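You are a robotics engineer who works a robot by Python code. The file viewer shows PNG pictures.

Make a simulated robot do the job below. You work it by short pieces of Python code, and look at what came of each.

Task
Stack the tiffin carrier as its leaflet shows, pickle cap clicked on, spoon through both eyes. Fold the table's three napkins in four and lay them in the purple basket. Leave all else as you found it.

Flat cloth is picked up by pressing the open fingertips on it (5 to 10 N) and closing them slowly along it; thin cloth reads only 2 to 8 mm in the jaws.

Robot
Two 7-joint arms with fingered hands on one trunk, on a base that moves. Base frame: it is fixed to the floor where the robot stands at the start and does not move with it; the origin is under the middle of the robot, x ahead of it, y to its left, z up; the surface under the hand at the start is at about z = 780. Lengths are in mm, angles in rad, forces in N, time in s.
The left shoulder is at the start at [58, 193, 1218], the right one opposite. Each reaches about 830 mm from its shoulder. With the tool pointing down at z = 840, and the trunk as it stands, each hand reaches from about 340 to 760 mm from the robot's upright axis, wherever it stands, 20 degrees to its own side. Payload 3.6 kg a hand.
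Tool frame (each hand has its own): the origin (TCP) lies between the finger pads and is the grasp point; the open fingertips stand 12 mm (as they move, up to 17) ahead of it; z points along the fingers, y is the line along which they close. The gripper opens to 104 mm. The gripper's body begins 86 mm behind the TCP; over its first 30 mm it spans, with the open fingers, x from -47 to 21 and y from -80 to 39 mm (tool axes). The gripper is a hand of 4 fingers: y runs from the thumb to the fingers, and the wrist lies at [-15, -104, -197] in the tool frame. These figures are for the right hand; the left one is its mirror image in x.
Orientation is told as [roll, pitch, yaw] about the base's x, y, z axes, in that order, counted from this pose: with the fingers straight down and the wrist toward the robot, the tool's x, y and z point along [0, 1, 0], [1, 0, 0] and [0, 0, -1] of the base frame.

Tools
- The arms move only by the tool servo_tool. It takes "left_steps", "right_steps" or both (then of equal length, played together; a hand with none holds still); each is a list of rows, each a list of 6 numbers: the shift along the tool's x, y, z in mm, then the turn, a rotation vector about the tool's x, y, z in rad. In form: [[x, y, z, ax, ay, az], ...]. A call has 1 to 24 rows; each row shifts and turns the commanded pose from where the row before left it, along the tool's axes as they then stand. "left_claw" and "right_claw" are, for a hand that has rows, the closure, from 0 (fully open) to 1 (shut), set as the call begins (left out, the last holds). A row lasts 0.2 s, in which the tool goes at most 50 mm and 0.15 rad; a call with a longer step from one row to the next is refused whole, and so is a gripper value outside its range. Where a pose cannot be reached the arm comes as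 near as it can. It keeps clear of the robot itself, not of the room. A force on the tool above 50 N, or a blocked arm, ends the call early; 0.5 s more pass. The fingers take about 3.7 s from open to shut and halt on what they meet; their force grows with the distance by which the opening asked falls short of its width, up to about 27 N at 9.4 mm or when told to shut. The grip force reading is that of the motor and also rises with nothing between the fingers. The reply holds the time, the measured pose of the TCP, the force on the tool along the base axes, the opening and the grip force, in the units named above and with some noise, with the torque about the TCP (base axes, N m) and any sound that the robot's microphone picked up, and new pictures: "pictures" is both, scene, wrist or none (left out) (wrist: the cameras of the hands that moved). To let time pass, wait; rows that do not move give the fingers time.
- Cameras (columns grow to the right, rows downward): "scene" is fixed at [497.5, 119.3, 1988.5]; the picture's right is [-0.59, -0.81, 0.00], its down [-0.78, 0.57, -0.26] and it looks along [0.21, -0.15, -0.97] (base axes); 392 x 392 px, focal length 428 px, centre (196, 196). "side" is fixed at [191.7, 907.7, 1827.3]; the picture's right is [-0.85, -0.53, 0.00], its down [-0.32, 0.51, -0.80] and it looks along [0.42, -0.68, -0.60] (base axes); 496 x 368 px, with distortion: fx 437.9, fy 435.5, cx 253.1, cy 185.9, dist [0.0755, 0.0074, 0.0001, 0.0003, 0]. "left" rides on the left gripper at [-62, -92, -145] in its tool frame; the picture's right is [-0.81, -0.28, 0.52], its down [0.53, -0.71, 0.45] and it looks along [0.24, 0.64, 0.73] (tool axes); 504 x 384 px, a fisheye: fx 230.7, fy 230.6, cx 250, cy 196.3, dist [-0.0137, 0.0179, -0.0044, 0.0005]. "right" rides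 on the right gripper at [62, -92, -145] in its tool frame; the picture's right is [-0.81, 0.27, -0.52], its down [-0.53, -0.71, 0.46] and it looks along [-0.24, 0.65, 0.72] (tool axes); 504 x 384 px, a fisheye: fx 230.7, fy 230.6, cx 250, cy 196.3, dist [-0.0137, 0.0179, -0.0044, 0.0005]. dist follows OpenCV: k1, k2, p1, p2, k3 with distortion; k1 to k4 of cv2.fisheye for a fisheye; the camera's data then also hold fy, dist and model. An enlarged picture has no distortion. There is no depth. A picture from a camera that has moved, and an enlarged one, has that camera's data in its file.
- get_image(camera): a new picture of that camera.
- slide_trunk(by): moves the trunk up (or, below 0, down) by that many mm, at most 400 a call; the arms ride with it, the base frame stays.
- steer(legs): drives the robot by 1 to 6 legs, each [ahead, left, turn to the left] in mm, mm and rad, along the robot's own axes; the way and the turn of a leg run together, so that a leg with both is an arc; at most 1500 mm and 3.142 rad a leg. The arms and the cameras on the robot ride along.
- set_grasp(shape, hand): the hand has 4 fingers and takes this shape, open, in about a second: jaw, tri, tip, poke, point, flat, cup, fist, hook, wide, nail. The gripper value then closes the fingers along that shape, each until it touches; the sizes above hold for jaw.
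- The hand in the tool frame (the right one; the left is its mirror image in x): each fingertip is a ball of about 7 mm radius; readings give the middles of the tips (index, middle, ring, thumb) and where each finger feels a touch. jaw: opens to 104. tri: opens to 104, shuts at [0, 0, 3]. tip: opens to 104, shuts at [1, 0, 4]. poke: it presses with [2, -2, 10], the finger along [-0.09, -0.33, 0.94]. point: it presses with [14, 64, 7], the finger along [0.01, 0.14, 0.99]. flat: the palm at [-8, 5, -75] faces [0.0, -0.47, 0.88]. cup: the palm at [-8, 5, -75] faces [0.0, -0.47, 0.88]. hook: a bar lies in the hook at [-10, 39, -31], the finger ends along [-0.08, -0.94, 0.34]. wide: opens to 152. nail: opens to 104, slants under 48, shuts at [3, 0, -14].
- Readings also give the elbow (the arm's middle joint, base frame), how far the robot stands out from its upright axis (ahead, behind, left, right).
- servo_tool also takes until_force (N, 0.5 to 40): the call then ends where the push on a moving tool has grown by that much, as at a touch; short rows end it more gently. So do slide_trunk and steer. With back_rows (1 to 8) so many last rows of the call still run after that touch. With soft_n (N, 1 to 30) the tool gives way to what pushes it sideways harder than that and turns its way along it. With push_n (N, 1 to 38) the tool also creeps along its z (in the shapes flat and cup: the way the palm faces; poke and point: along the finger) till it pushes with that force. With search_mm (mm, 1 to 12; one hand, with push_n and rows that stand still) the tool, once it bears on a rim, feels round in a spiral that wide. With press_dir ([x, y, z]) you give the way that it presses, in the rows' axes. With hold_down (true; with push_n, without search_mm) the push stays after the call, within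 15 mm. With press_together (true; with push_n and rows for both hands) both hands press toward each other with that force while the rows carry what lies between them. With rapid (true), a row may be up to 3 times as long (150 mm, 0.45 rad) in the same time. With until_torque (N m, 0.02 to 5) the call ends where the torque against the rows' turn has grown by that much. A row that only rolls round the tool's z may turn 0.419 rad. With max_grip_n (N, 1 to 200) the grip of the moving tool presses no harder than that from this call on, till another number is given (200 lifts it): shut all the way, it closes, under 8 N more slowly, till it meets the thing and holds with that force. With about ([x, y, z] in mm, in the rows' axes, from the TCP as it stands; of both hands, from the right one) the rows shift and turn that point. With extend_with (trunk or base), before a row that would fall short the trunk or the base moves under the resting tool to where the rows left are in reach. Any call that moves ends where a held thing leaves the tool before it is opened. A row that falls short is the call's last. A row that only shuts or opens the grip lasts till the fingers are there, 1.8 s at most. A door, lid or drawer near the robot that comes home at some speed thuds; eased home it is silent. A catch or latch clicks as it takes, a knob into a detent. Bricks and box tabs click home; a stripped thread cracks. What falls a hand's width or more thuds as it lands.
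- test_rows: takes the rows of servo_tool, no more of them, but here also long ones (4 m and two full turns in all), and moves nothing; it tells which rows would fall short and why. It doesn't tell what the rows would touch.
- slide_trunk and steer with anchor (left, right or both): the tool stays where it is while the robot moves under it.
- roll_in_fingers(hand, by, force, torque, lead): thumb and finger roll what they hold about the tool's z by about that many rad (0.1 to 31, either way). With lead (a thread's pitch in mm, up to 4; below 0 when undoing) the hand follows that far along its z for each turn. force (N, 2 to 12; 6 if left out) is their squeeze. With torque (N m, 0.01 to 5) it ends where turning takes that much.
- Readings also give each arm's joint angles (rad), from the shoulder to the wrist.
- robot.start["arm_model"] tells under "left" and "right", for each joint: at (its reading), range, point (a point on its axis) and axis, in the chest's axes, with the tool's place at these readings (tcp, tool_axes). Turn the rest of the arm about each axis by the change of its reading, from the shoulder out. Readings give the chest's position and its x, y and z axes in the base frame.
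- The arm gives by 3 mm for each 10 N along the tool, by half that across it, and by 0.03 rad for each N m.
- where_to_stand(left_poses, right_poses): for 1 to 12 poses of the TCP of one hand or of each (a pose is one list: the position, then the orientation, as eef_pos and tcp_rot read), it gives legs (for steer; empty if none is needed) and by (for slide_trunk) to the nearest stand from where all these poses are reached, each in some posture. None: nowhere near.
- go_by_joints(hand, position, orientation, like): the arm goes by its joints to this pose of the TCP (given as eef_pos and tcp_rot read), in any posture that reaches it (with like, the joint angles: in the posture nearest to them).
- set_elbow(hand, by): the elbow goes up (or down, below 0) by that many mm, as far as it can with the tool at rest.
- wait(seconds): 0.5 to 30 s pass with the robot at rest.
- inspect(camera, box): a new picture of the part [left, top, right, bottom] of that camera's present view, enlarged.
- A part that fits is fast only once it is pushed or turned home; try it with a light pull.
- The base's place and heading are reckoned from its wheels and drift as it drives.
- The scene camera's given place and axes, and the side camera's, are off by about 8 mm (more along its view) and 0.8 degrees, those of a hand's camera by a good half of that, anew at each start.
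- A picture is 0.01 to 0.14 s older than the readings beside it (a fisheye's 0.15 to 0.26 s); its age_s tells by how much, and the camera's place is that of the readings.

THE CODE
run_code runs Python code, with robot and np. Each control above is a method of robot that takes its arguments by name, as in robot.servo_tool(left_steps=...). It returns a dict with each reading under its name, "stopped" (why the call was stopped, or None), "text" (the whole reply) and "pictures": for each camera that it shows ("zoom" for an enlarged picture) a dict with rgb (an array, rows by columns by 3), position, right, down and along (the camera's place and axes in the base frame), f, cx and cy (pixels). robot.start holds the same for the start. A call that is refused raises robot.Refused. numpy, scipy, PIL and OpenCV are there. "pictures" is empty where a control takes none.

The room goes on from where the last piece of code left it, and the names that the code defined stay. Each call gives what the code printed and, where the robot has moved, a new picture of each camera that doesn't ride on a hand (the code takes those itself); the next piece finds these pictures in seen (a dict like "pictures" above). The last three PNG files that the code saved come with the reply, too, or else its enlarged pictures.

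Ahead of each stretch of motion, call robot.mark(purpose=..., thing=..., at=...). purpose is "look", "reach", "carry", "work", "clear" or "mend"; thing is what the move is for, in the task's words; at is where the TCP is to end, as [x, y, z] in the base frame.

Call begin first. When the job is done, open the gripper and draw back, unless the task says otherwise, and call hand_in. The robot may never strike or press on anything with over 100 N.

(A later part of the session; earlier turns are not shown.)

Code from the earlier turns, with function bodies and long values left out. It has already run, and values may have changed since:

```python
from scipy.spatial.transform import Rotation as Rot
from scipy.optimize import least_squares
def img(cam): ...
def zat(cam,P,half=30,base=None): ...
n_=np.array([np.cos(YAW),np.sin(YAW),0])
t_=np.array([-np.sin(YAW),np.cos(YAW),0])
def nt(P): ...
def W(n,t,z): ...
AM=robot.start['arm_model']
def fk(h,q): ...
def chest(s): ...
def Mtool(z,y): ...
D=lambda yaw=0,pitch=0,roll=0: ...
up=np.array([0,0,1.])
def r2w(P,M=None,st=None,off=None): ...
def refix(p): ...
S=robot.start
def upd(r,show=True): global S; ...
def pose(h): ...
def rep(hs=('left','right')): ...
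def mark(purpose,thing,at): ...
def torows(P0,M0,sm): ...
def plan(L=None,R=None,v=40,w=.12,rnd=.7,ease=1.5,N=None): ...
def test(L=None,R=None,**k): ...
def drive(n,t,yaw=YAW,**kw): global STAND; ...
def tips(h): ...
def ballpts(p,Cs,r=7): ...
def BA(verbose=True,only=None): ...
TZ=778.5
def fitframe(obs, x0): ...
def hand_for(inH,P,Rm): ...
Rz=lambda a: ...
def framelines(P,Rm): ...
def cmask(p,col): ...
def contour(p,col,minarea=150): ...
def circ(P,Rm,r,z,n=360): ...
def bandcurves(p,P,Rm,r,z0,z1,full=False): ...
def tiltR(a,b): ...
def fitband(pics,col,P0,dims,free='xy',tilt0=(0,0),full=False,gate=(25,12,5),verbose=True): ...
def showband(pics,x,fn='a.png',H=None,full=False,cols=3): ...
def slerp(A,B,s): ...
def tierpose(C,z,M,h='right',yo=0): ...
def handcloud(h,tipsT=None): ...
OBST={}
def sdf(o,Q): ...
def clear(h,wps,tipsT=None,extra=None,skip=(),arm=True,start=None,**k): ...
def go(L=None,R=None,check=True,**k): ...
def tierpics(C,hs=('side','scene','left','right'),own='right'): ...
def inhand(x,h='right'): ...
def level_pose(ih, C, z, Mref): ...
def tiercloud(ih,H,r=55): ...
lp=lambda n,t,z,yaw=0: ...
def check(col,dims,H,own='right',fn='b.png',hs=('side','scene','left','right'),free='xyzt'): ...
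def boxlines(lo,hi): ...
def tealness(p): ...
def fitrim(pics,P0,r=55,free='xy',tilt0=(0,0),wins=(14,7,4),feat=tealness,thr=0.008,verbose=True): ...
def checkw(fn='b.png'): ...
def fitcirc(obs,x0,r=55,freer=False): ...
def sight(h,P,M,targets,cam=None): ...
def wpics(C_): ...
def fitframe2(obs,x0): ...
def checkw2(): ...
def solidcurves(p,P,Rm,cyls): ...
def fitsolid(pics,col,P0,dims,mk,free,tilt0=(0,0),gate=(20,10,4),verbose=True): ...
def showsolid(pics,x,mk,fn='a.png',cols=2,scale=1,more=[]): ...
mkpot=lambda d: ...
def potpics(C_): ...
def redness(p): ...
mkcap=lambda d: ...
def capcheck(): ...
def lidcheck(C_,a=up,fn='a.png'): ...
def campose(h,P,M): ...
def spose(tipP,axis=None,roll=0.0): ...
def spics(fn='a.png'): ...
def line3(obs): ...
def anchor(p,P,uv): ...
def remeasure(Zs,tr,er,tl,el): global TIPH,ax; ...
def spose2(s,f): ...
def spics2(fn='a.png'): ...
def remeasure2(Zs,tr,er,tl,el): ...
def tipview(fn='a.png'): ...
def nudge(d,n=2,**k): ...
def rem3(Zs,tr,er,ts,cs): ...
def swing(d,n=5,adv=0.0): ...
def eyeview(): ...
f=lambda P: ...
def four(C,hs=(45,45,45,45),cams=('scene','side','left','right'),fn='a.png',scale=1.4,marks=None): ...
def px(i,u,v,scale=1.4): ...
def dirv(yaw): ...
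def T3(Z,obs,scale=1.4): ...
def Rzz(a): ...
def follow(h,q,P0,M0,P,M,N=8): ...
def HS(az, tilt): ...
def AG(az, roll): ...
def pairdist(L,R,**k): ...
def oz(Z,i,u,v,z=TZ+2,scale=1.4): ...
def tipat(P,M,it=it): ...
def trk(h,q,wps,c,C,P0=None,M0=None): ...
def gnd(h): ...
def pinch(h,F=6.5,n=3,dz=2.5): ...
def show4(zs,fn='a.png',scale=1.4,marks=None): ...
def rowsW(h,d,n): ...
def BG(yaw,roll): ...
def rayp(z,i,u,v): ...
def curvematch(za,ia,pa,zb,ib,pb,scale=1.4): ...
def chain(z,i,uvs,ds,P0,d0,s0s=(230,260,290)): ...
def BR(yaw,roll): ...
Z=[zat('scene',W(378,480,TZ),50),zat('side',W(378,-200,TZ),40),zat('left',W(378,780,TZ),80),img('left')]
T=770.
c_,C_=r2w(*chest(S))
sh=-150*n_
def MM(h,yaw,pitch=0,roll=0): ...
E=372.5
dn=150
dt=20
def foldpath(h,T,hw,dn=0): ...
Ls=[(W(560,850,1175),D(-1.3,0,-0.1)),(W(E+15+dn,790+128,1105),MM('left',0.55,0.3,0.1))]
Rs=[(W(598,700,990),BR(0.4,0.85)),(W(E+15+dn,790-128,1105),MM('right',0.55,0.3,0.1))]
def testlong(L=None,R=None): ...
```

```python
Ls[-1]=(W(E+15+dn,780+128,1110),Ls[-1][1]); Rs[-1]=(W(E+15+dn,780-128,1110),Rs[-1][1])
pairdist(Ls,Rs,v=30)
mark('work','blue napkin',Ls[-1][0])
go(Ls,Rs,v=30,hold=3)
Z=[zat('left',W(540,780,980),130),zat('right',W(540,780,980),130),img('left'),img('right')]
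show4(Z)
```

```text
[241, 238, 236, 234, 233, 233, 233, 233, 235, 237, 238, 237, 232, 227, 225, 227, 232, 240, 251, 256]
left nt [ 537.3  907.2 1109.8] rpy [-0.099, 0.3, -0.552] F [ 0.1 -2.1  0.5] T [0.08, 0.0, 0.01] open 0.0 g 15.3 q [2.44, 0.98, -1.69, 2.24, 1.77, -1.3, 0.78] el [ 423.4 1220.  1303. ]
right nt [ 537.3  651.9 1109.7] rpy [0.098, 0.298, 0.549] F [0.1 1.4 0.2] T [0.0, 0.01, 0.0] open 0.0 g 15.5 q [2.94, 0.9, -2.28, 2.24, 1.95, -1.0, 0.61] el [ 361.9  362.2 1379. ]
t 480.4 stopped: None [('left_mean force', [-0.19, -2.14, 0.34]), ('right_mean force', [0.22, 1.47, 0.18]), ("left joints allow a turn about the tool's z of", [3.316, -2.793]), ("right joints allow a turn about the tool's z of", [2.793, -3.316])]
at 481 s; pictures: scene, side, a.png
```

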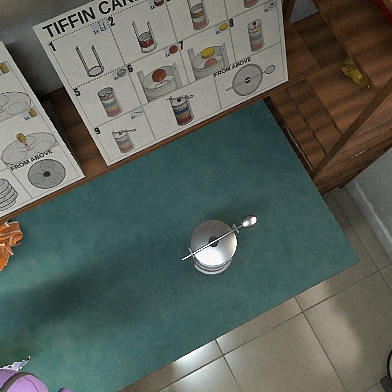

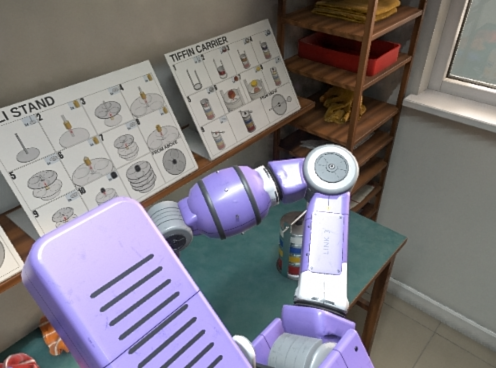

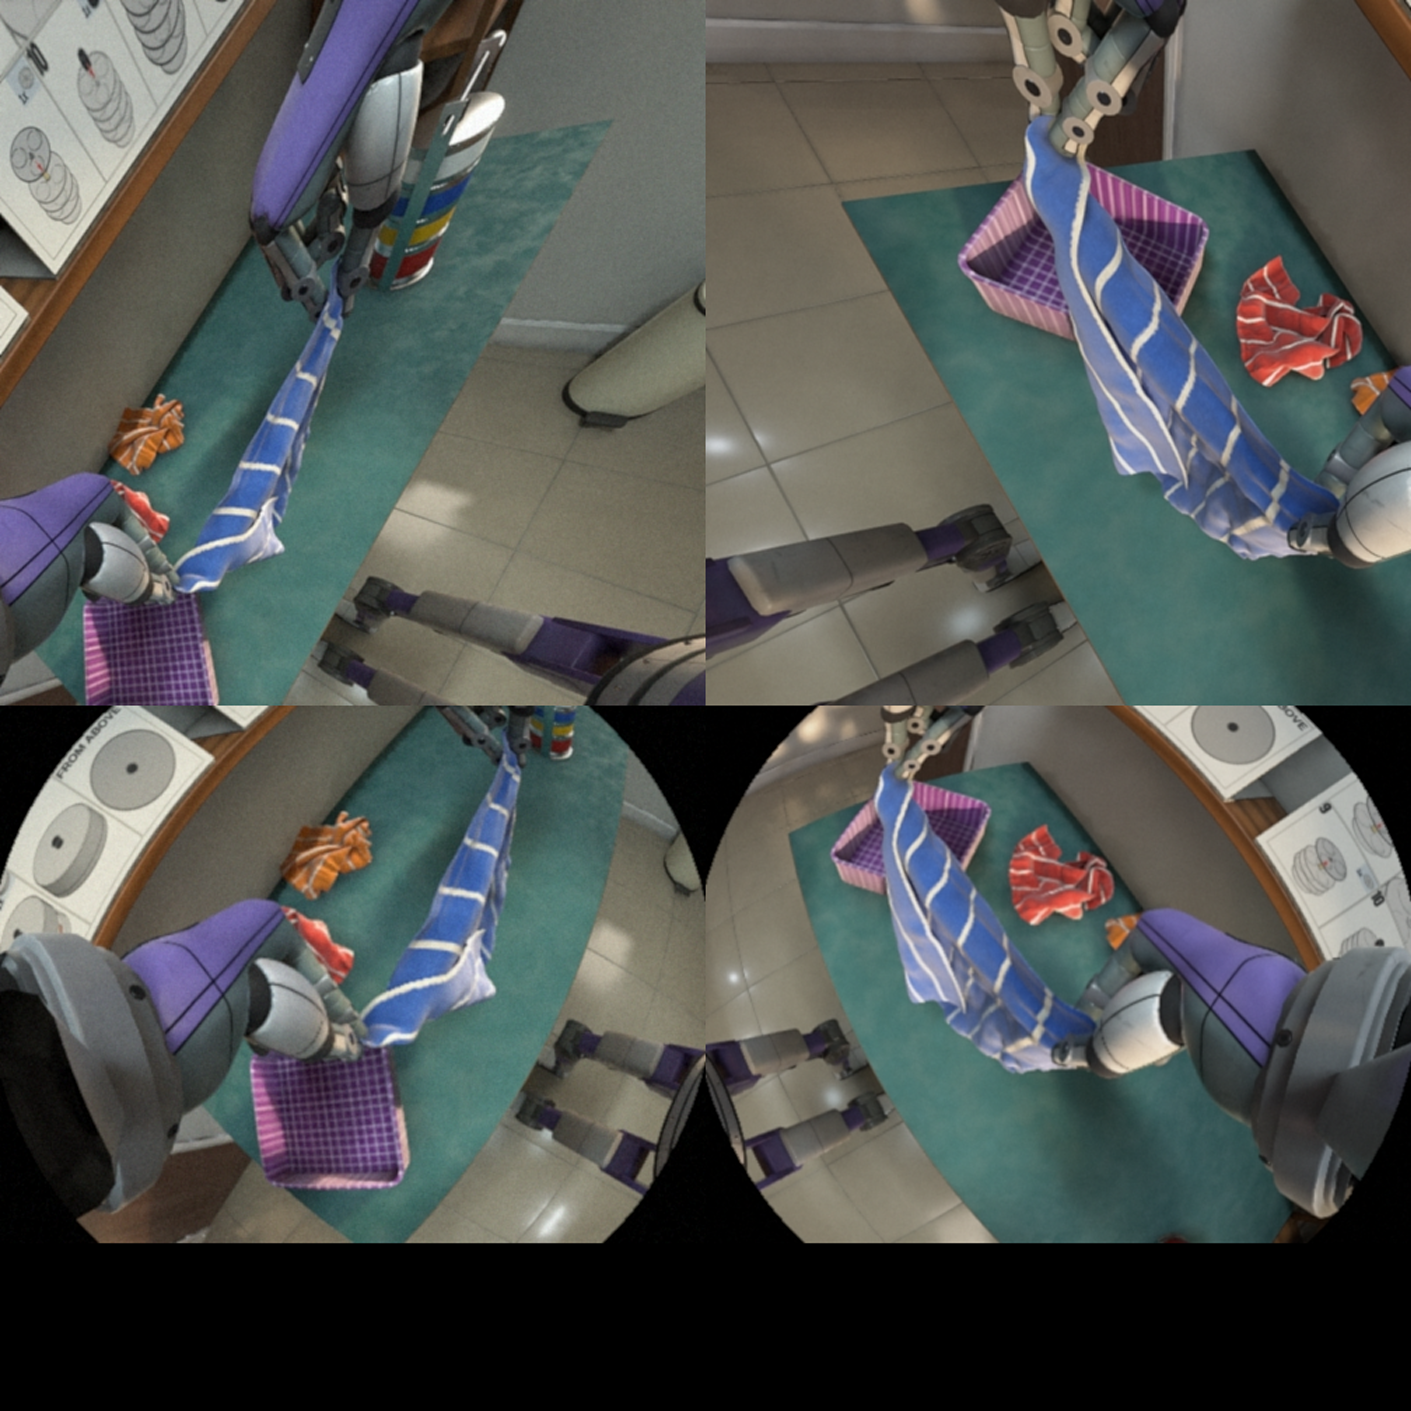

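```python
PL=pose('left')[0]; PR=pose('right')[0]
Z=[zat('left',PL-20*up,50),zat('right',PL-40*up,35),zat('left',W(510,830,860),45),zat('right',W(510,830,860),45)]
show4(Z)
```

```text
at 482 s; pictures: a.png
```

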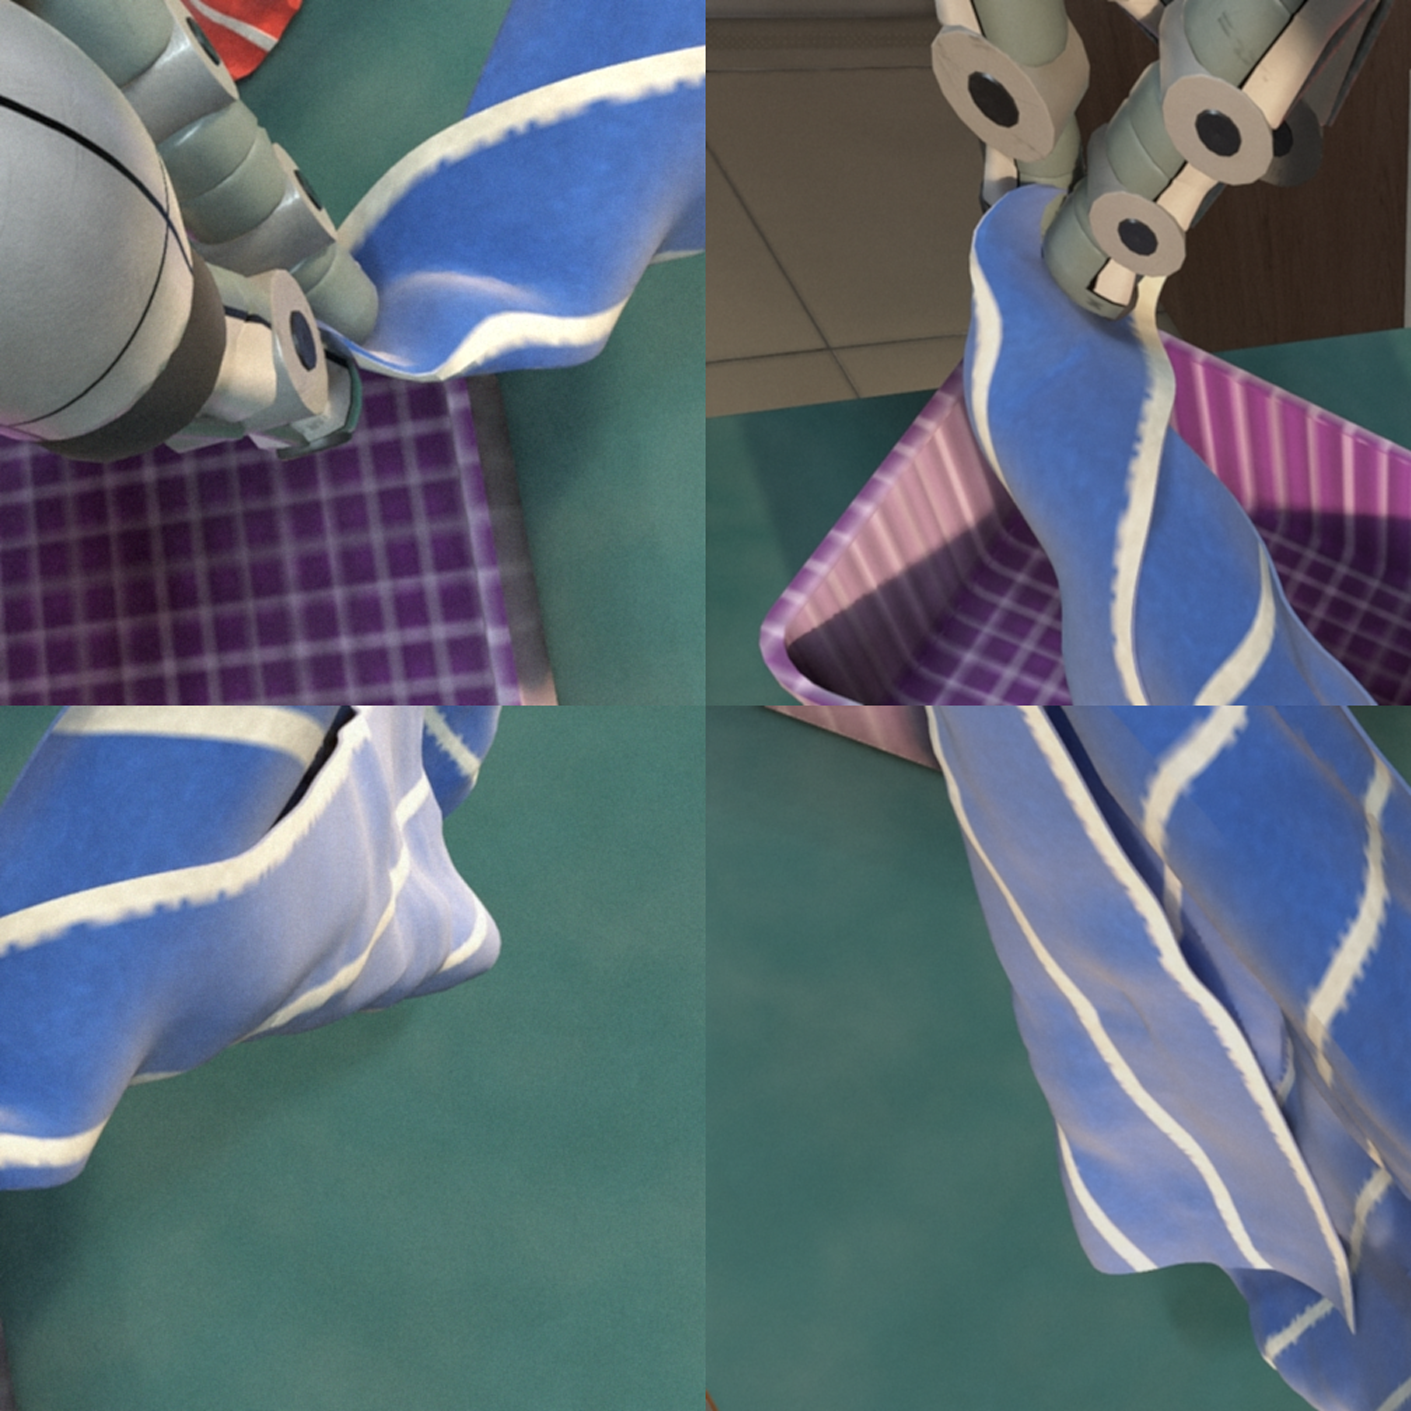

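```python
PL,ML=pose('left')
def spinpath(P,M0,Mmid,a,tot=2*np.pi,n=8,Mend=None):
    w=[(P,Rot.from_rotvec(a*tot*k/n).as_matrix()@Mmid) for k in range(1,n+(0 if Mend is not None else 1))]
    if Mend is not None: w.append((P,Mend))
    return w
for lean,az in [(0.5,-1.57),(0.8,-1.57),(1.1,-1.57),(0.8,-1.0),(1.1,-1.0),(0.8,-0.4),(1.1,-0.4),(1.3,-1.2)]:
    a=-up*np.cos(lean)+dirv(az)*np.sin(lean)
    Mmid=Mtool(a,dirv(-0.3))
    print(lean,az,end=': '); testlong(spinpath(PL,ML,Mmid,a,Mend=ML))
```

```text
0.5 -1.57: left hand would fall short: row 6, 7, 8 (row 6: joint 6, 7 at its end (1 is at the shoulder); short by 1.0 mm and 0.576 rad; another posture of the arm reaches the last pose; with extend_with the robot looks for a place from which the rows are in reach)
0.8 -1.57: left hand would fall short: row 6, 7, 8 (row 6: joint 6, 7 at its end (1 is at the shoulder); short by 1.0 mm and 0.663 rad; another posture of the arm reaches the last pose; with extend_with the robot looks for a place from which the rows are in reach)
1.1 -1.57: left hand would fall short: row 6, 7, 8 (row 6: joint 6, 7 at its end (1 is at the shoulder); short by 1.0 mm and 0.75 rad; another posture of the arm reaches the last pose; with extend_with the robot looks for a place from which the rows are in reach)
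0.8 -1.0: left hand would fall short: row 1, 2, 6, 7, 8 (row 1: joint 4 at its end (1 is at the shoulder); short by 2.0 mm and 0.593 rad; another posture of the arm reaches the last pose; with extend_with the robot looks for a place from which the rows are in reach)
1.1 -1.0: left hand would fall short: row 1, 2, 6, 7, 8 (row 1: joint 4 at its end (1 is at the shoulder); short by 1.0 mm and 0.89 rad; another posture of the arm reaches the last pose; with extend_with the robot looks for a place from which the rows are in reach)
0.8 -0.4: left hand would fall short: row 1, 2, 3, 6, 7, 8 (row 1: joint 4 at its end (1 is at the shoulder); short by 1.0 mm and 0.803 rad; another posture of the arm reaches the last pose; with extend_with the robot looks for a place from which the rows are in reach)
1.1 -0.4: left hand would fall short: row 1, 2, 3, 4, 5, 6, 7, 8 (row 1: joint 4 at its end (1 is at the shoulder); short by 2.0 mm and 1.082 rad; another posture of the arm reaches the last pose; with extend_with the robot looks for a place from which the rows are in reach)
1.3 -1.2: left hand would fall short: row 1, 6, 7, 8 (row 1: joint 4 at its end (1 is at the shoulder); short by 2.0 mm and 0.838 rad; another posture of the arm reaches the last pose; with extend_with the robot looks for a place from which the rows are in reach)
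at 482 s; pictures: scene, side
```

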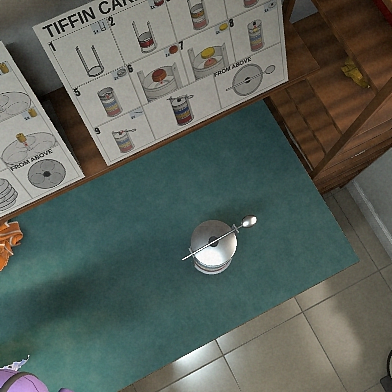

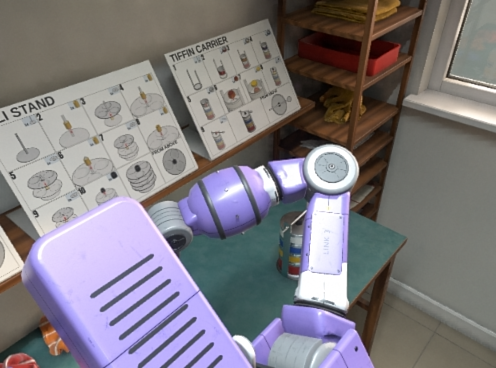

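```python
mark('carry','blue napkin',pose('left')[0]-150*n_)
r=drive(16,775,anchor='both')
Z=[zat('left',W(E,700,TZ),110),zat('right',W(E,900,TZ),110),img('left'),img('right')]
show4(Z,marks=[W(E,t,TZ) for t in (-261,-100,300,400,500,600,700,800,900,1000,1100,1253)]+[W(752,1052,848),W(594,909,848),W(450,1073,848),W(604,1214,848)])
```

```text
left nt [ 536.8  909.4 1109.9] rpy [-0.1, 0.302, -0.55] F [ 0.2 -2.2  0.4] T [0.07, 0.02, 0.01] open 0.0 g 14.7 q [2.3, 0.75, -1.69, 1.62, 1.78, -1.31, 0.36] el [ 327.6 1158.  1294. ]
right nt [ 537.5  653.4 1109.7] rpy [0.099, 0.298, 0.553] F [-0.1  1.2  0.2] T [0.04, -0.04, -0.01] open 0.0 g 14.8 q [2.62, 0.63, -2.17, 1.61, 2.08, -1.03, 0.27] el [ 301.   417.7 1365. ]
t 485.3 stopped: None []
base [ 18.  778.3   0. ] [143.9, 768.1, -0.172] [600.0, 260.0, 450.0, 440.0]
at 486 s; pictures: scene, side, a.png
```

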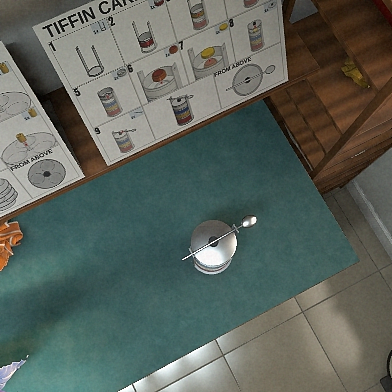

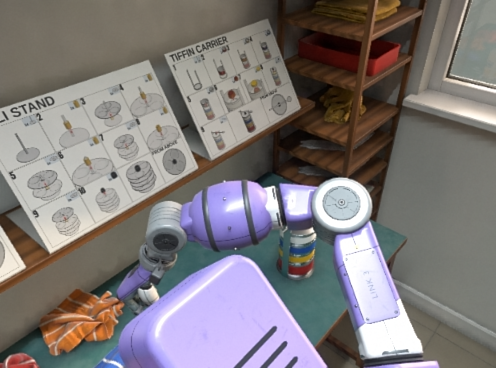

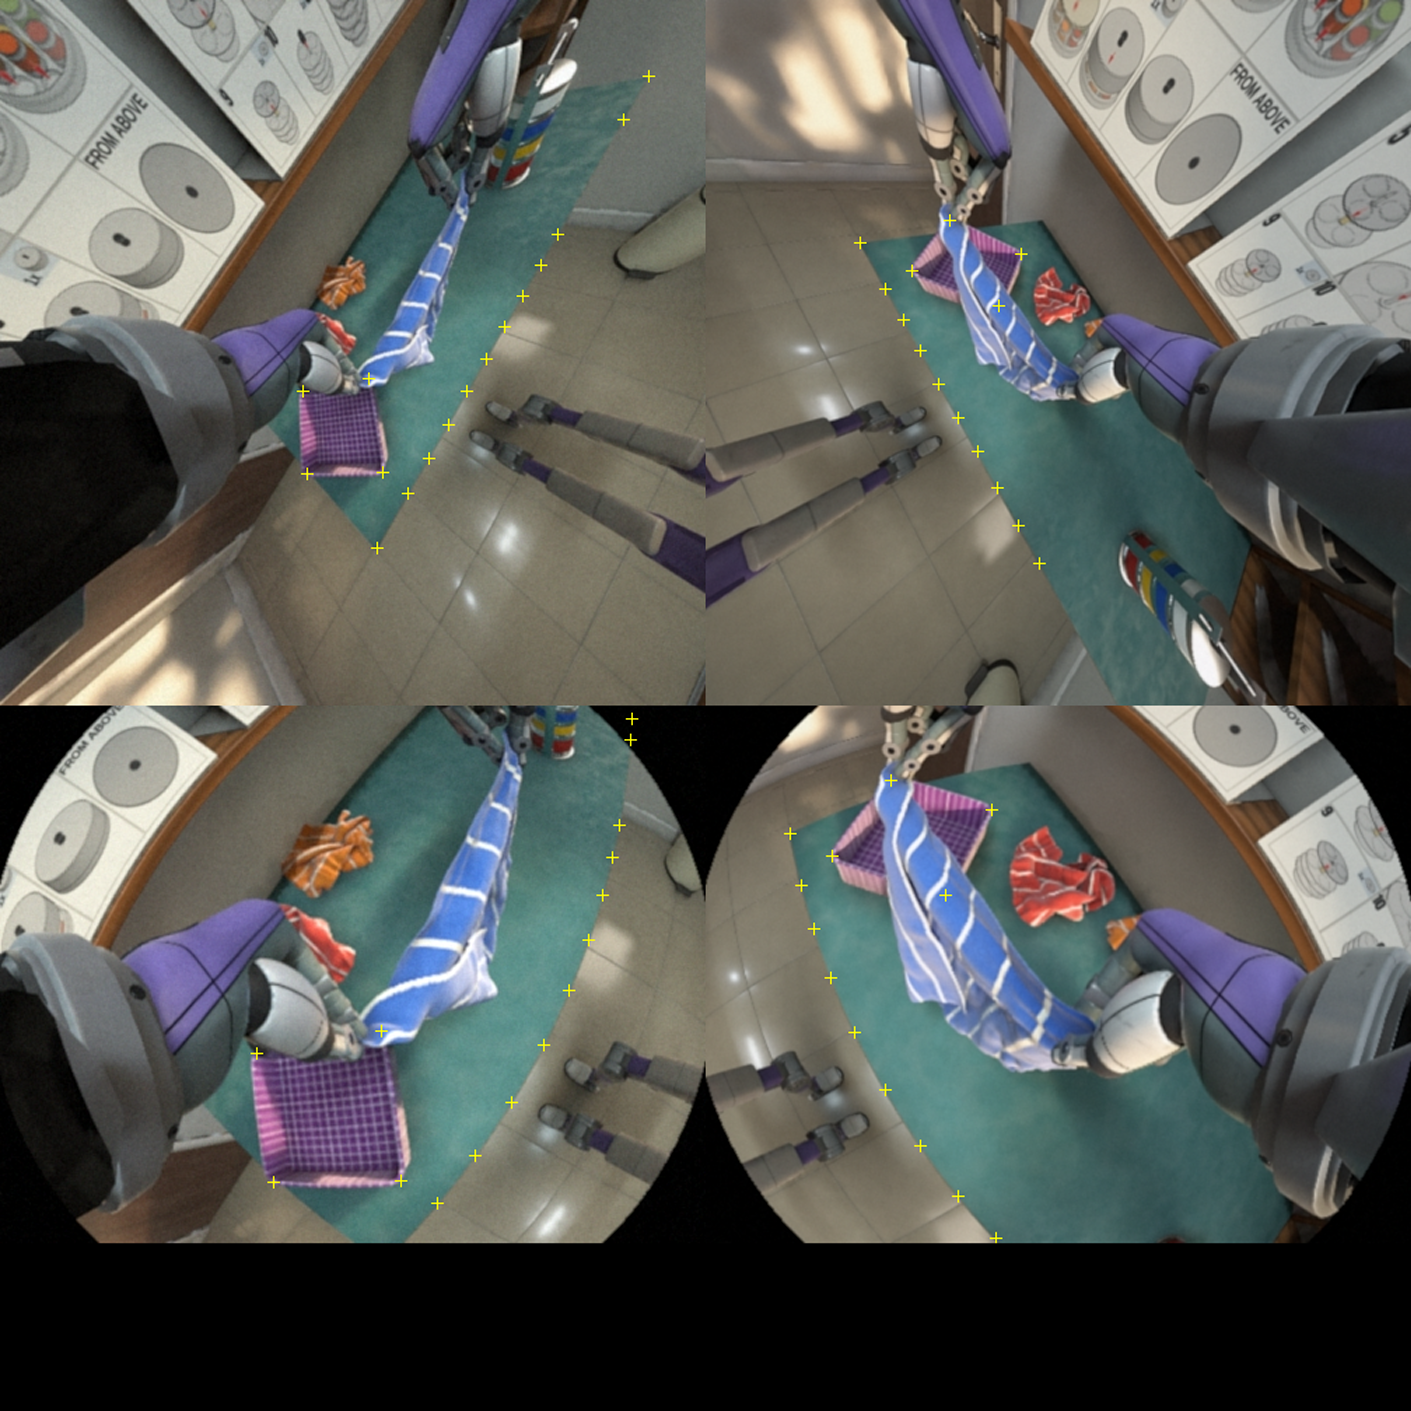

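```python
c_,C_=r2w(*chest(S)); PL,ML=pose('left'); q0=np.array(S['left_joint angles'])
def wristpath(h,q0,P,W567,n=6):
    q=q0.copy(); out=[]; prev=q0[4:].copy(); rg=np.array(AM[h]['range'])
    off=P-(c_+C_@fk(h,q0)[0])
    for w in W567:
        for s in np.linspace(0,1,n+1)[1:]:
            w_=prev+(np.array(w)-prev)*s
            def res(x): return np.r_[c_+C_@fk(h,np.r_[x,w_])[0]+off-P,20*(x-q[:4]),10*(x-q0[:4])]
            x=least_squares(res,np.clip(q[:4],rg[:4,0]+.06,rg[:4,1]-.06),bounds=(rg[:4,0]+.05,rg[:4,1]-.05)).x; q=np.r_[x,w_]
            p,M,pts=fk(h,q); out.append((q.copy(),C_@M,np.linalg.norm(c_+C_@p+off-P),pts@C_.T+c_))
        prev=np.array(w)
    return out
qf=[q0[4]-np.pi,-q0[5],q0[6]-np.pi]
for mids in ([(1.6,0,0.0),(0.6,0.7,-1.2)],[(1.78,0.0,-0.8),(1.0,0.6,-2.0)],[(0.8,-0.8,-0.5),(-0.8,-0.5,-1.3),(-1.3,0.1,-2.2)],[(0.3,0,-1.2)]):
    o=wristpath('left',q0,PL,mids+[qf],n=4)
    print(mids)
    for q,M,e,pts in o[1::2]: print('  ',q.round(2),round(e,1),'z',nt(M[:,2]).round(2).tolist(),'wr',nt(pts[5]).round())
    testlong([(PL,M) for q,M,e,pts in o[:-1]]+[(PL,ML)])
```

```text
[(1.6, 0, 0.0), (0.6, 0.7, -1.2)]
   [ 2.3  1.1 -1.8  2.   1.7 -0.7  0.2] 0.7 z [0.12, -0.25, -0.96] wr [ 447. 1036. 1270.]
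   [ 2.2  1.3 -1.9  2.1  1.6  0.   0. ] 0.5 z [0.44, -0.52, -0.73] wr [ 405. 1074. 1181.]
   [ 2.1  1.3 -2.   2.1  1.1  0.3 -0.6] 0.3 z [0.86, -0.38, -0.33] wr [ 392. 1078. 1134.]
   [ 2.   1.2 -2.   1.9  0.6  0.7 -1.2] 0.1 z [0.79, -0.53, 0.29] wr [ 425. 1102. 1092.]
   [ 2.1  1.  -1.9  1.5 -0.4  1.  -2. ] 0.3 z [-0.22, -0.97, 0.08] wr [ 525. 1120. 1183.]
   [ 2.3  0.8 -1.7  1.6 -1.4  1.3 -2.8] 0.2 z [-0.31, 0.06, -0.95] wr [ 520.  963. 1326.]
every row is in reach
[(1.78, 0.0, -0.8), (1.0, 0.6, -2.0)]
   [ 2.3  1.1 -1.8  2.   1.8 -0.7 -0.2] 0.7 z [0.25, -0.15, -0.96] wr [ 449. 1034. 1273.]
   [ 2.2  1.3 -1.9  2.2  1.8  0.  -0.8] 0.6 z [0.7, -0.33, -0.64] wr [ 395. 1065. 1184.]
   [ 2.1  1.3 -2.   2.2  1.4  0.3 -1.4] 0.4 z [0.96, -0.27, -0.1] wr [ 377. 1063. 1129.]
   [ 2.   1.2 -2.1  2.   1.   0.6 -2. ] 0.1 z [0.76, -0.42, 0.49] wr [ 396. 1079. 1072.]
   [ 2.1  1.  -1.9  1.5 -0.2  0.9 -2.4] 0.4 z [-0.29, -0.95, 0.13] wr [ 523. 1128. 1155.]
   [ 2.3  0.8 -1.7  1.6 -1.4  1.3 -2.8] 0.3 z [-0.31, 0.06, -0.95] wr [ 520.  962. 1326.]
every row is in reach
[(0.8, -0.8, -0.5), (-0.8, -0.5, -1.3), (-1.3, 0.1, -2.2)]
   [ 2.3  0.9 -1.7  2.1  1.3 -1.1 -0.1] 0.7 z [0.44, 0.33, -0.83] wr [ 420.  942. 1297.]
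   [ 2.3  1.1 -1.8  2.3  0.8 -0.8 -0.5] 0.6 z [0.9, 0.17, -0.4] wr [ 364.  970. 1237.]
   [ 2.1  1.2 -2.   2.4  0.  -0.7 -0.9] 0.5 z [0.96, -0.16, 0.22] wr [ 336.  995. 1156.]
   [ 2.   1.2 -2.1  2.2 -0.8 -0.5 -1.3] 0.3 z [0.58, -0.66, 0.48] wr [ 355. 1037. 1096.]
   [ 2.   1.3 -2.   2.1 -1.1 -0.2 -1.8] 0.3 z [0.27, -0.95, 0.14] wr [ 387. 1075. 1118.]
   [ 2.1  1.3 -1.9  2.  -1.3  0.1 -2.2] 0.3 z [0.09, -0.91, -0.4] wr [ 415. 1087. 1170.]
   [ 2.3  1.1 -1.8  1.9 -1.3  0.7 -2.5] 0.1 z [-0.11, -0.54, -0.84] wr [ 461. 1054. 1262.]
   [ 2.3  0.8 -1.7  1.6 -1.4  1.3 -2.8] 0.5 z [-0.31, 0.04, -0.95] wr [ 519.  966. 1326.]
every row is in reach
[(0.3, 0, -1.2)]
   [ 2.3  1.1 -1.8  2.2  1.  -0.7 -0.4] 0.9 z [0.79, 0.1, -0.6] wr [ 384.  993. 1248.]
   [ 2.1  1.3 -2.   2.2  0.3  0.  -1.2] 0.4 z [0.88, -0.43, 0.21] wr [ 377. 1059. 1150.]
   [ 2.2  1.2 -1.9  1.8 -0.5  0.7 -2. ] 0.3 z [-0.07, -1.0, 0.01] wr [ 475. 1112. 1182.]
   [ 2.3  0.8 -1.7  1.6 -1.4  1.3 -2.8] 0.3 z [-0.31, 0.05, -0.95] wr [ 519.  964. 1326.]
every row is in reach
at 486 s; pictures: scene, side
```

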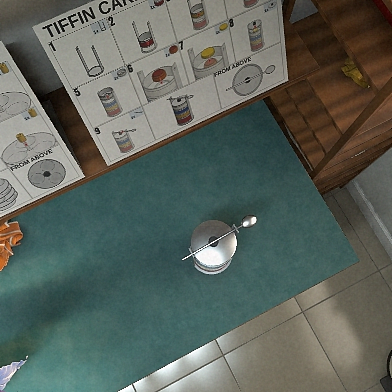

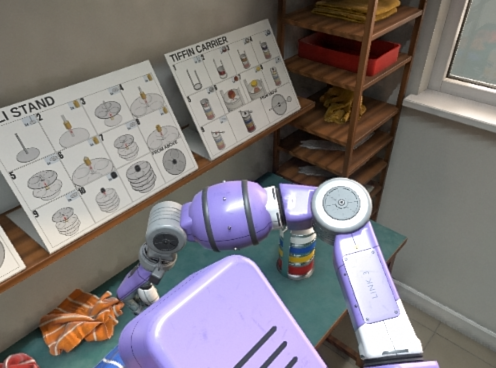

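```python
PR,MR=pose('right')
Mend=MM('left',0.25,0.25,0.25)
o=wristpath('left',q0,PL,[(1.6,0,0.0),(0.6,0.7,-1.2),qf],n=4)
Pm=PL-25*t_
Lspin=[(Pm,M) for q,M,e,pts in o[:-2]]+[(PL,Mend)]
def foldpath2(h,T,hw,yaws,roll):
    sg=1 if h=='left' else -1
    return [(W(E+15,T+sg*hw,1100),MM(h,yaws[0],0.3,roll)),(W(E-3,T+sg*hw,1034),MM(h,yaws[0],0.3,roll)),(W(E+90,T+sg*hw,1004),MM(h,yaws[0],0.3,roll)),(W(E+150,T+sg*hw,895),MM(h,yaws[1],0.1,roll)),(W(E,T+sg*hw,800),MM(h,yaws[2],-0.25,roll))]
for yaws in [(0.25,0.25,0.25),(0.2,0.1,0.0),(0.1,-0.1,-0.3)]:
    testlong(Lspin+foldpath2('left',T,134,yaws,0.3))
rows=plan(L=Lspin,w=.14); print(len(rows['left']))
clear('left',Lspin,w=.14)
```

```text
every row is in reach
every row is in reach
left hand would fall short: row 16 (row 16: joint 5 at its end (1 is at the shoulder); short by 108.0 mm and 0.262 rad; another posture of the arm reaches the last pose; with extend_with the robot looks for a place from which the rows are in reach)
49
left 49 rows; clearances {} max q4 2.16 ikerr 0.0
at 486 s; pictures: scene, side
```

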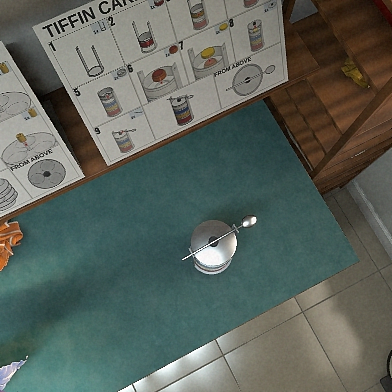

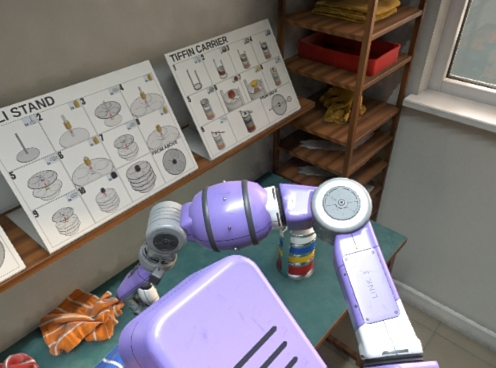

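```python
mark('mend','blue napkin',PL)
rows=plan(L=Lspin,w=.14,N=48)['left']
print(max(np.linalg.norm(r[3:]) for r in rows))
for i in (0,24):
    tx=robot.test_rows(left_steps=rows[i:i+24])['text']; print(tx.split('\n')[0])
    if 'every row is in reach' not in tx: break
    r=robot.servo_tool(left_steps=rows[i:i+24]); upd(r,False); rep(['left'])
    if r['stopped']: break
upd(robot.wait(seconds=0.8))
Z=[zat('left',W(540,780,980),130),zat('right',W(540,780,980),130),img('left'),img('right')]
show4(Z)
```

```text
0.1417077589297416
every row is in reach
left nt [ 536.9  884.5 1110.6] rpy [1.96, 0.38, -2.097] F [ 1.2  1.5 -1.4] T [-0.23, -0.09, -0.32] open 0.0 g 15.3 q [1.08, 1.1, -0.86, 1.9, -0.27, 0.61, -0.63] el [ 207.5 1236.9 1105. ]
t 491.2 stopped: None [("left joints allow a turn about the tool's z of", [0.524, -4.189])]
every row is in reach
left nt [ 536.9  909.1 1110.3] rpy [-0.248, 0.251, -0.25] F [ 0.6 -0.3  0.3] T [0.05, 0.08, -0.02] open 0.0 g 15.2 q [1.84, 0.79, -1.06, 1.72, -1.69, 1.55, -2.4] el [ 329.9 1169.4 1200. ]
t 496.6 stopped: None [("left joints allow a turn about the tool's z of", [0.524, -2.094])]
left nt [ 536.6  909.5 1110.3] rpy [-0.251, 0.253, -0.248] F [ 0.7 -0.4  0.3] T [0.06, 0.09, -0.01] open 0.0 g 14.7 q [1.84, 0.79, -1.06, 1.72, -1.69, 1.55, -2.4] el [ 329.  1169.3 1200. ]
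right nt [ 537.2  653.4 1109.8] rpy [0.098, 0.298, 0.553] F [0.2 0.1 0.5] T [-0.01, 0.01, 0.01] open 0.0 g 15.2 q [2.62, 0.63, -2.16, 1.61, 2.08, -1.03, 0.27] el [ 301.1  416.7 1364. ]
t 497.4 stopped: None [('left_mean force', [0.49, -0.49, 0.25]), ('right_mean force', [0.09, 0.07, 0.53])]
at 498 s; pictures: scene, side, a.png
```

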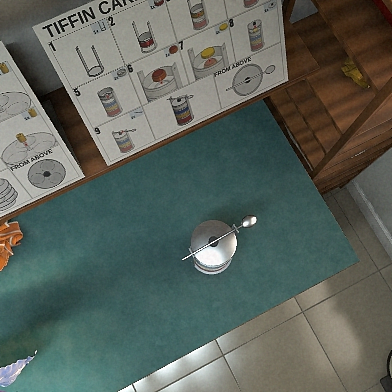

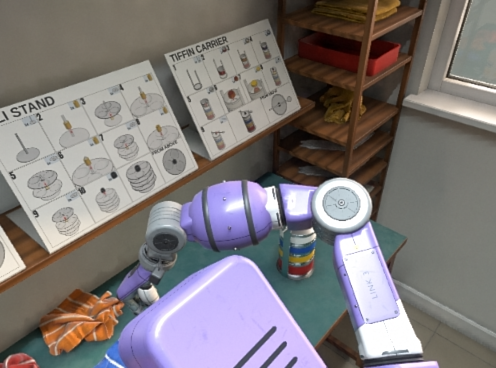

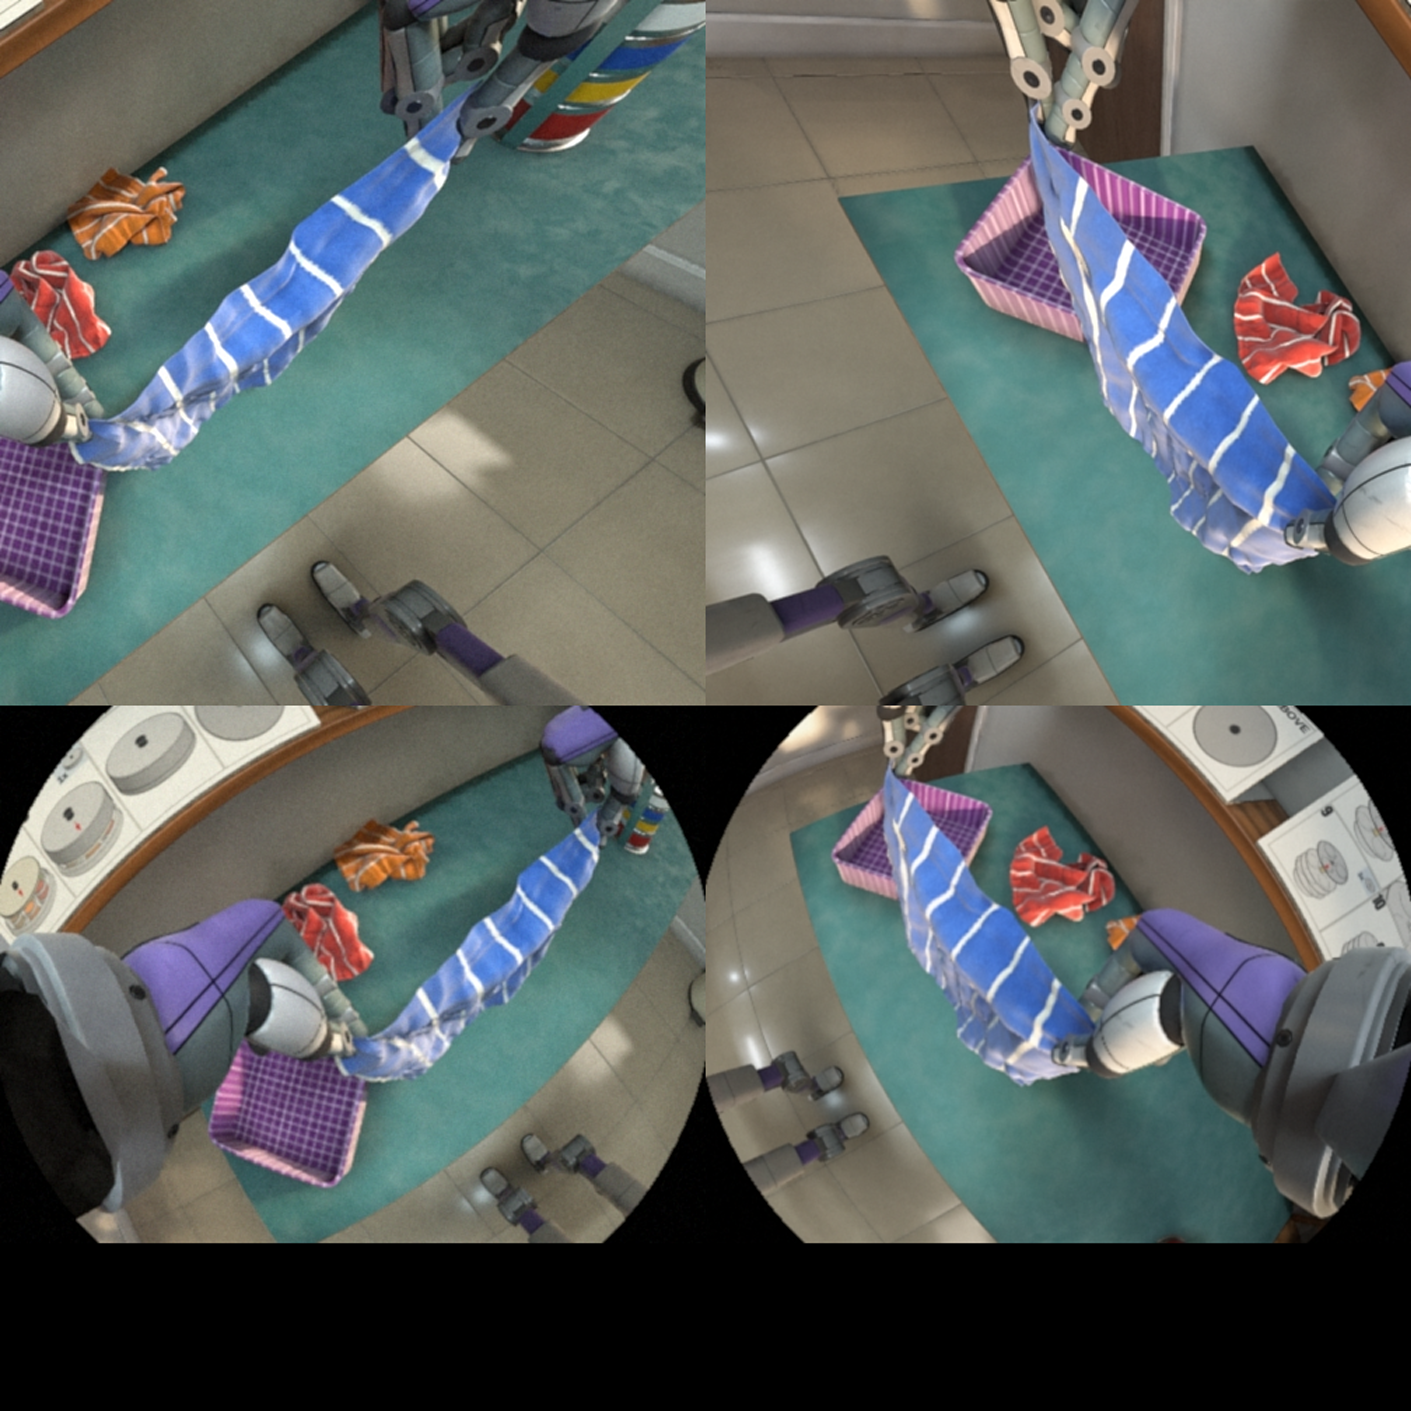

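```python
Z=[zat('left',W(530,780,830),55),zat('right',W(530,780,830),55),zat('scene',W(530,650,950),30),zat('side',W(530,650,950),30)]
show4(Z,marks=[W(537,t,820) for t in (625,780,935)])
```

```text
at 498 s; pictures: a.png
```

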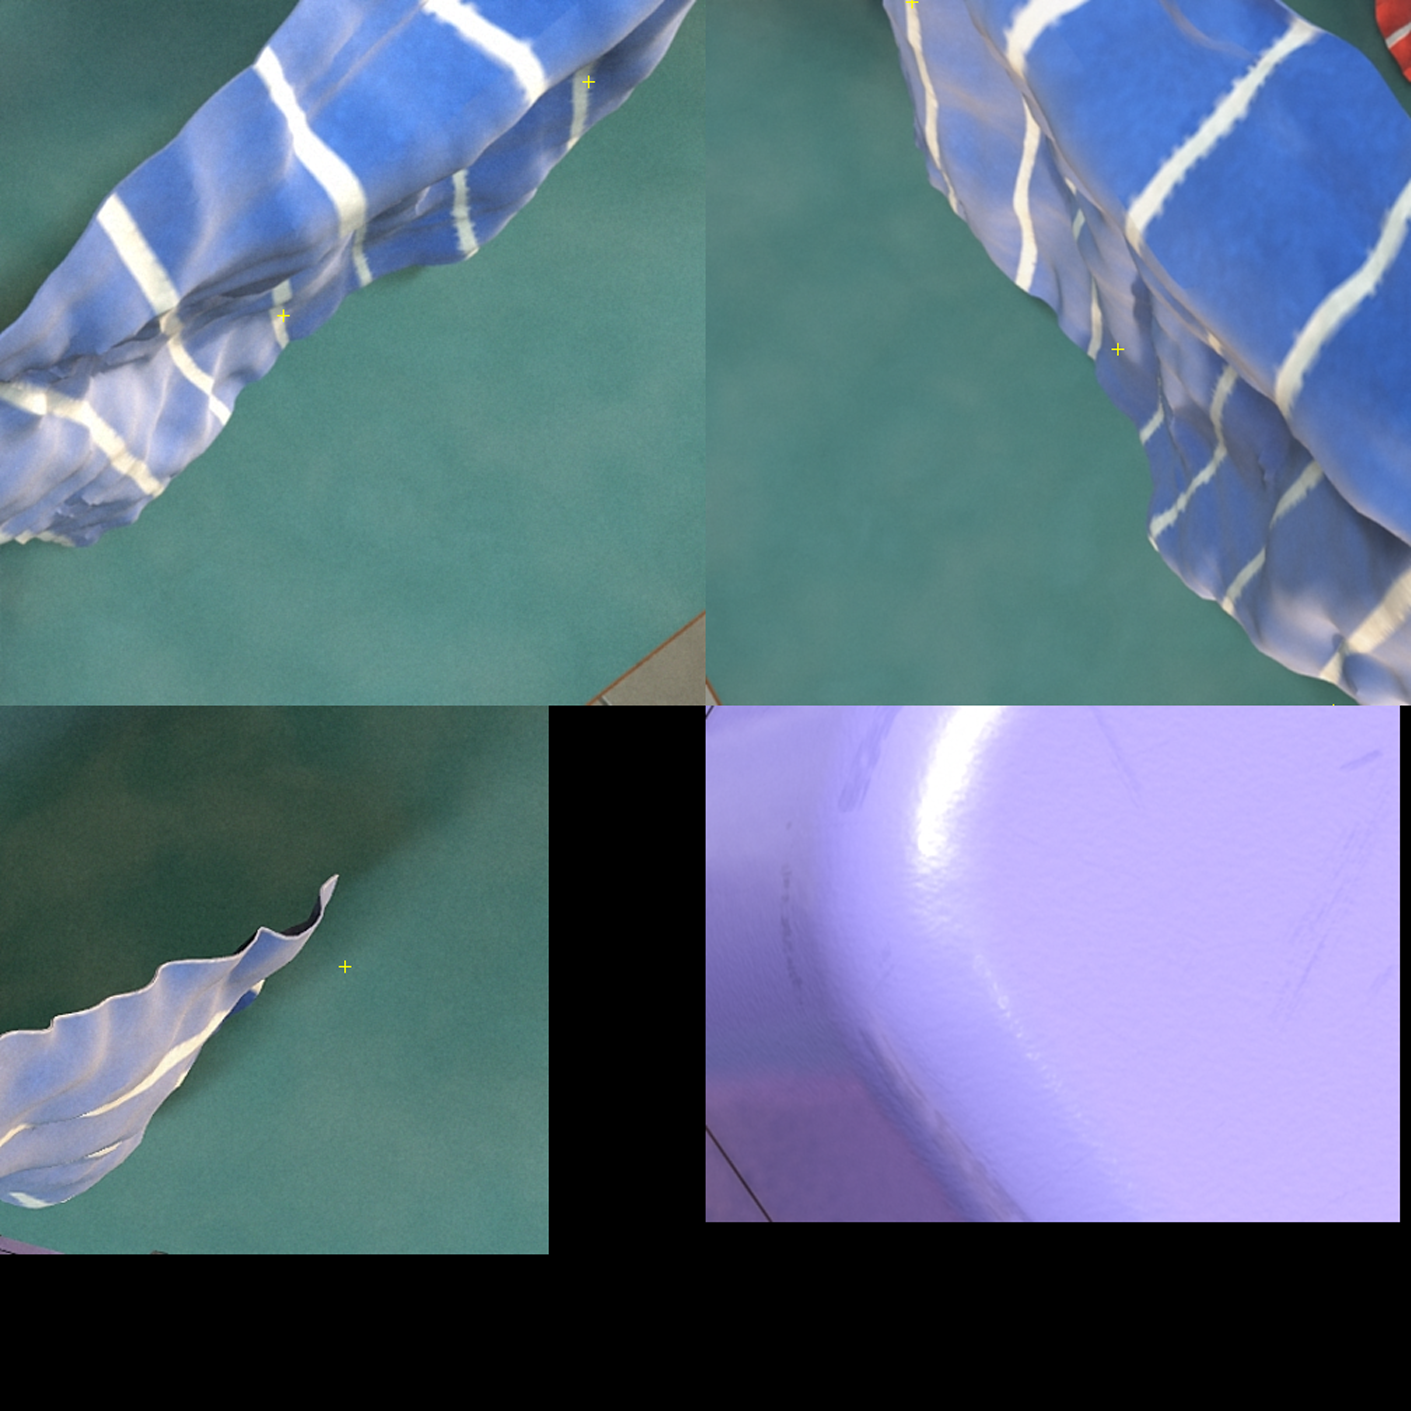

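```python
for a,b in [((160,492),(955,207)),((228,418),(1025,288)),((286,345),(1093,355)),((368,283),(1142,440)),((470,255),(1150,538)),((572,148),(1226,605))]: T3(Z,{0:a,1:b})
print(nt(oz(Z,2,338,877,z=830)))
```

```text
[514.3 859.8 805.1] [0.3, 0.3]
[521.  820.2 804.4] [0.5, 0.5]
[529.1 784.3 809.3] [0.6, 0.6]
[527.8 745.7 818. ] [0.4, 0.4]
[512.3 712.3 825.9] [0.1, 0.1]
[516.9 677.8 872.1] [0.5, 0.5]
[559.3 614.2 830. ]
at 498 s; pictures: none, as the robot has not moved
```

```python
T=765.; hw=134
def fp(h,pts):
    sg=1 if h=='left' else -1; yw=0.25 if h=='left' else 0.5; rl=0.3 if h=='left' else 0.05
    return [(W(E+x,T+sg*hw,TZ+z),MM(h,yw,p,rl)) for x,z,p in pts]
L=fp('left',[(5,325,.25),(0,264,.25)]); R=fp('right',[(5,311,.3),(0,250,.3)])
pairdist(L,R,v=25); clear('left',L); clear('right',R)
mark('work','blue napkin',L[-1][0])
go(L,R,v=25,hold=3)
upd(robot.wait(seconds=0.7),False)
Z=[zat('left',W(E,T,TZ),60),zat('right',W(E,T,TZ),60),img('left'),img('right')]
show4(Z,marks=[W(E,t,TZ) for t in (T-156,T,T+156)])
```

```text
[256, 258, 260, 261, 263, 265, 267, 268, 268, 268, 268]
left 8 rows; clearances {} max q4 2.43 ikerr 0.0
right 8 rows; clearances {} max q4 2.39 ikerr 0.0
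left nt [ 372.3  899.3 1042.1] rpy [-0.297, 0.248, -0.254] F [ 0.7 -0.3  0. ] T [0.03, 0.09, -0.01] open 0.0 g 14.4 q [1.62, 1.14, -1.05, 2.44, -1.74, 1.38, -2.0] el [ 241.4 1240.  1178. ]
right nt [ 372.1  631.4 1028.5] rpy [0.054, 0.302, 0.504] F [-0.1 -0.   0.5] T [0.02, -0.01, 0.0] open 0.0 g 15.3 q [2.47, 1.05, -2.01, 2.39, 1.5, -1.12, 0.86] el [ 238.2  324.2 1292. ]
t 500.4 stopped: None [('left_mean force', [0.62, -0.46, -0.09]), ('right_mean force', [0.03, 0.08, 0.39]), ("left joints allow a turn about the tool's z of", [0.698, -5.585]), ("right joints allow a turn about the tool's z of", [2.618, -3.665])]
at 502 s; pictures: scene, side, a.png
```

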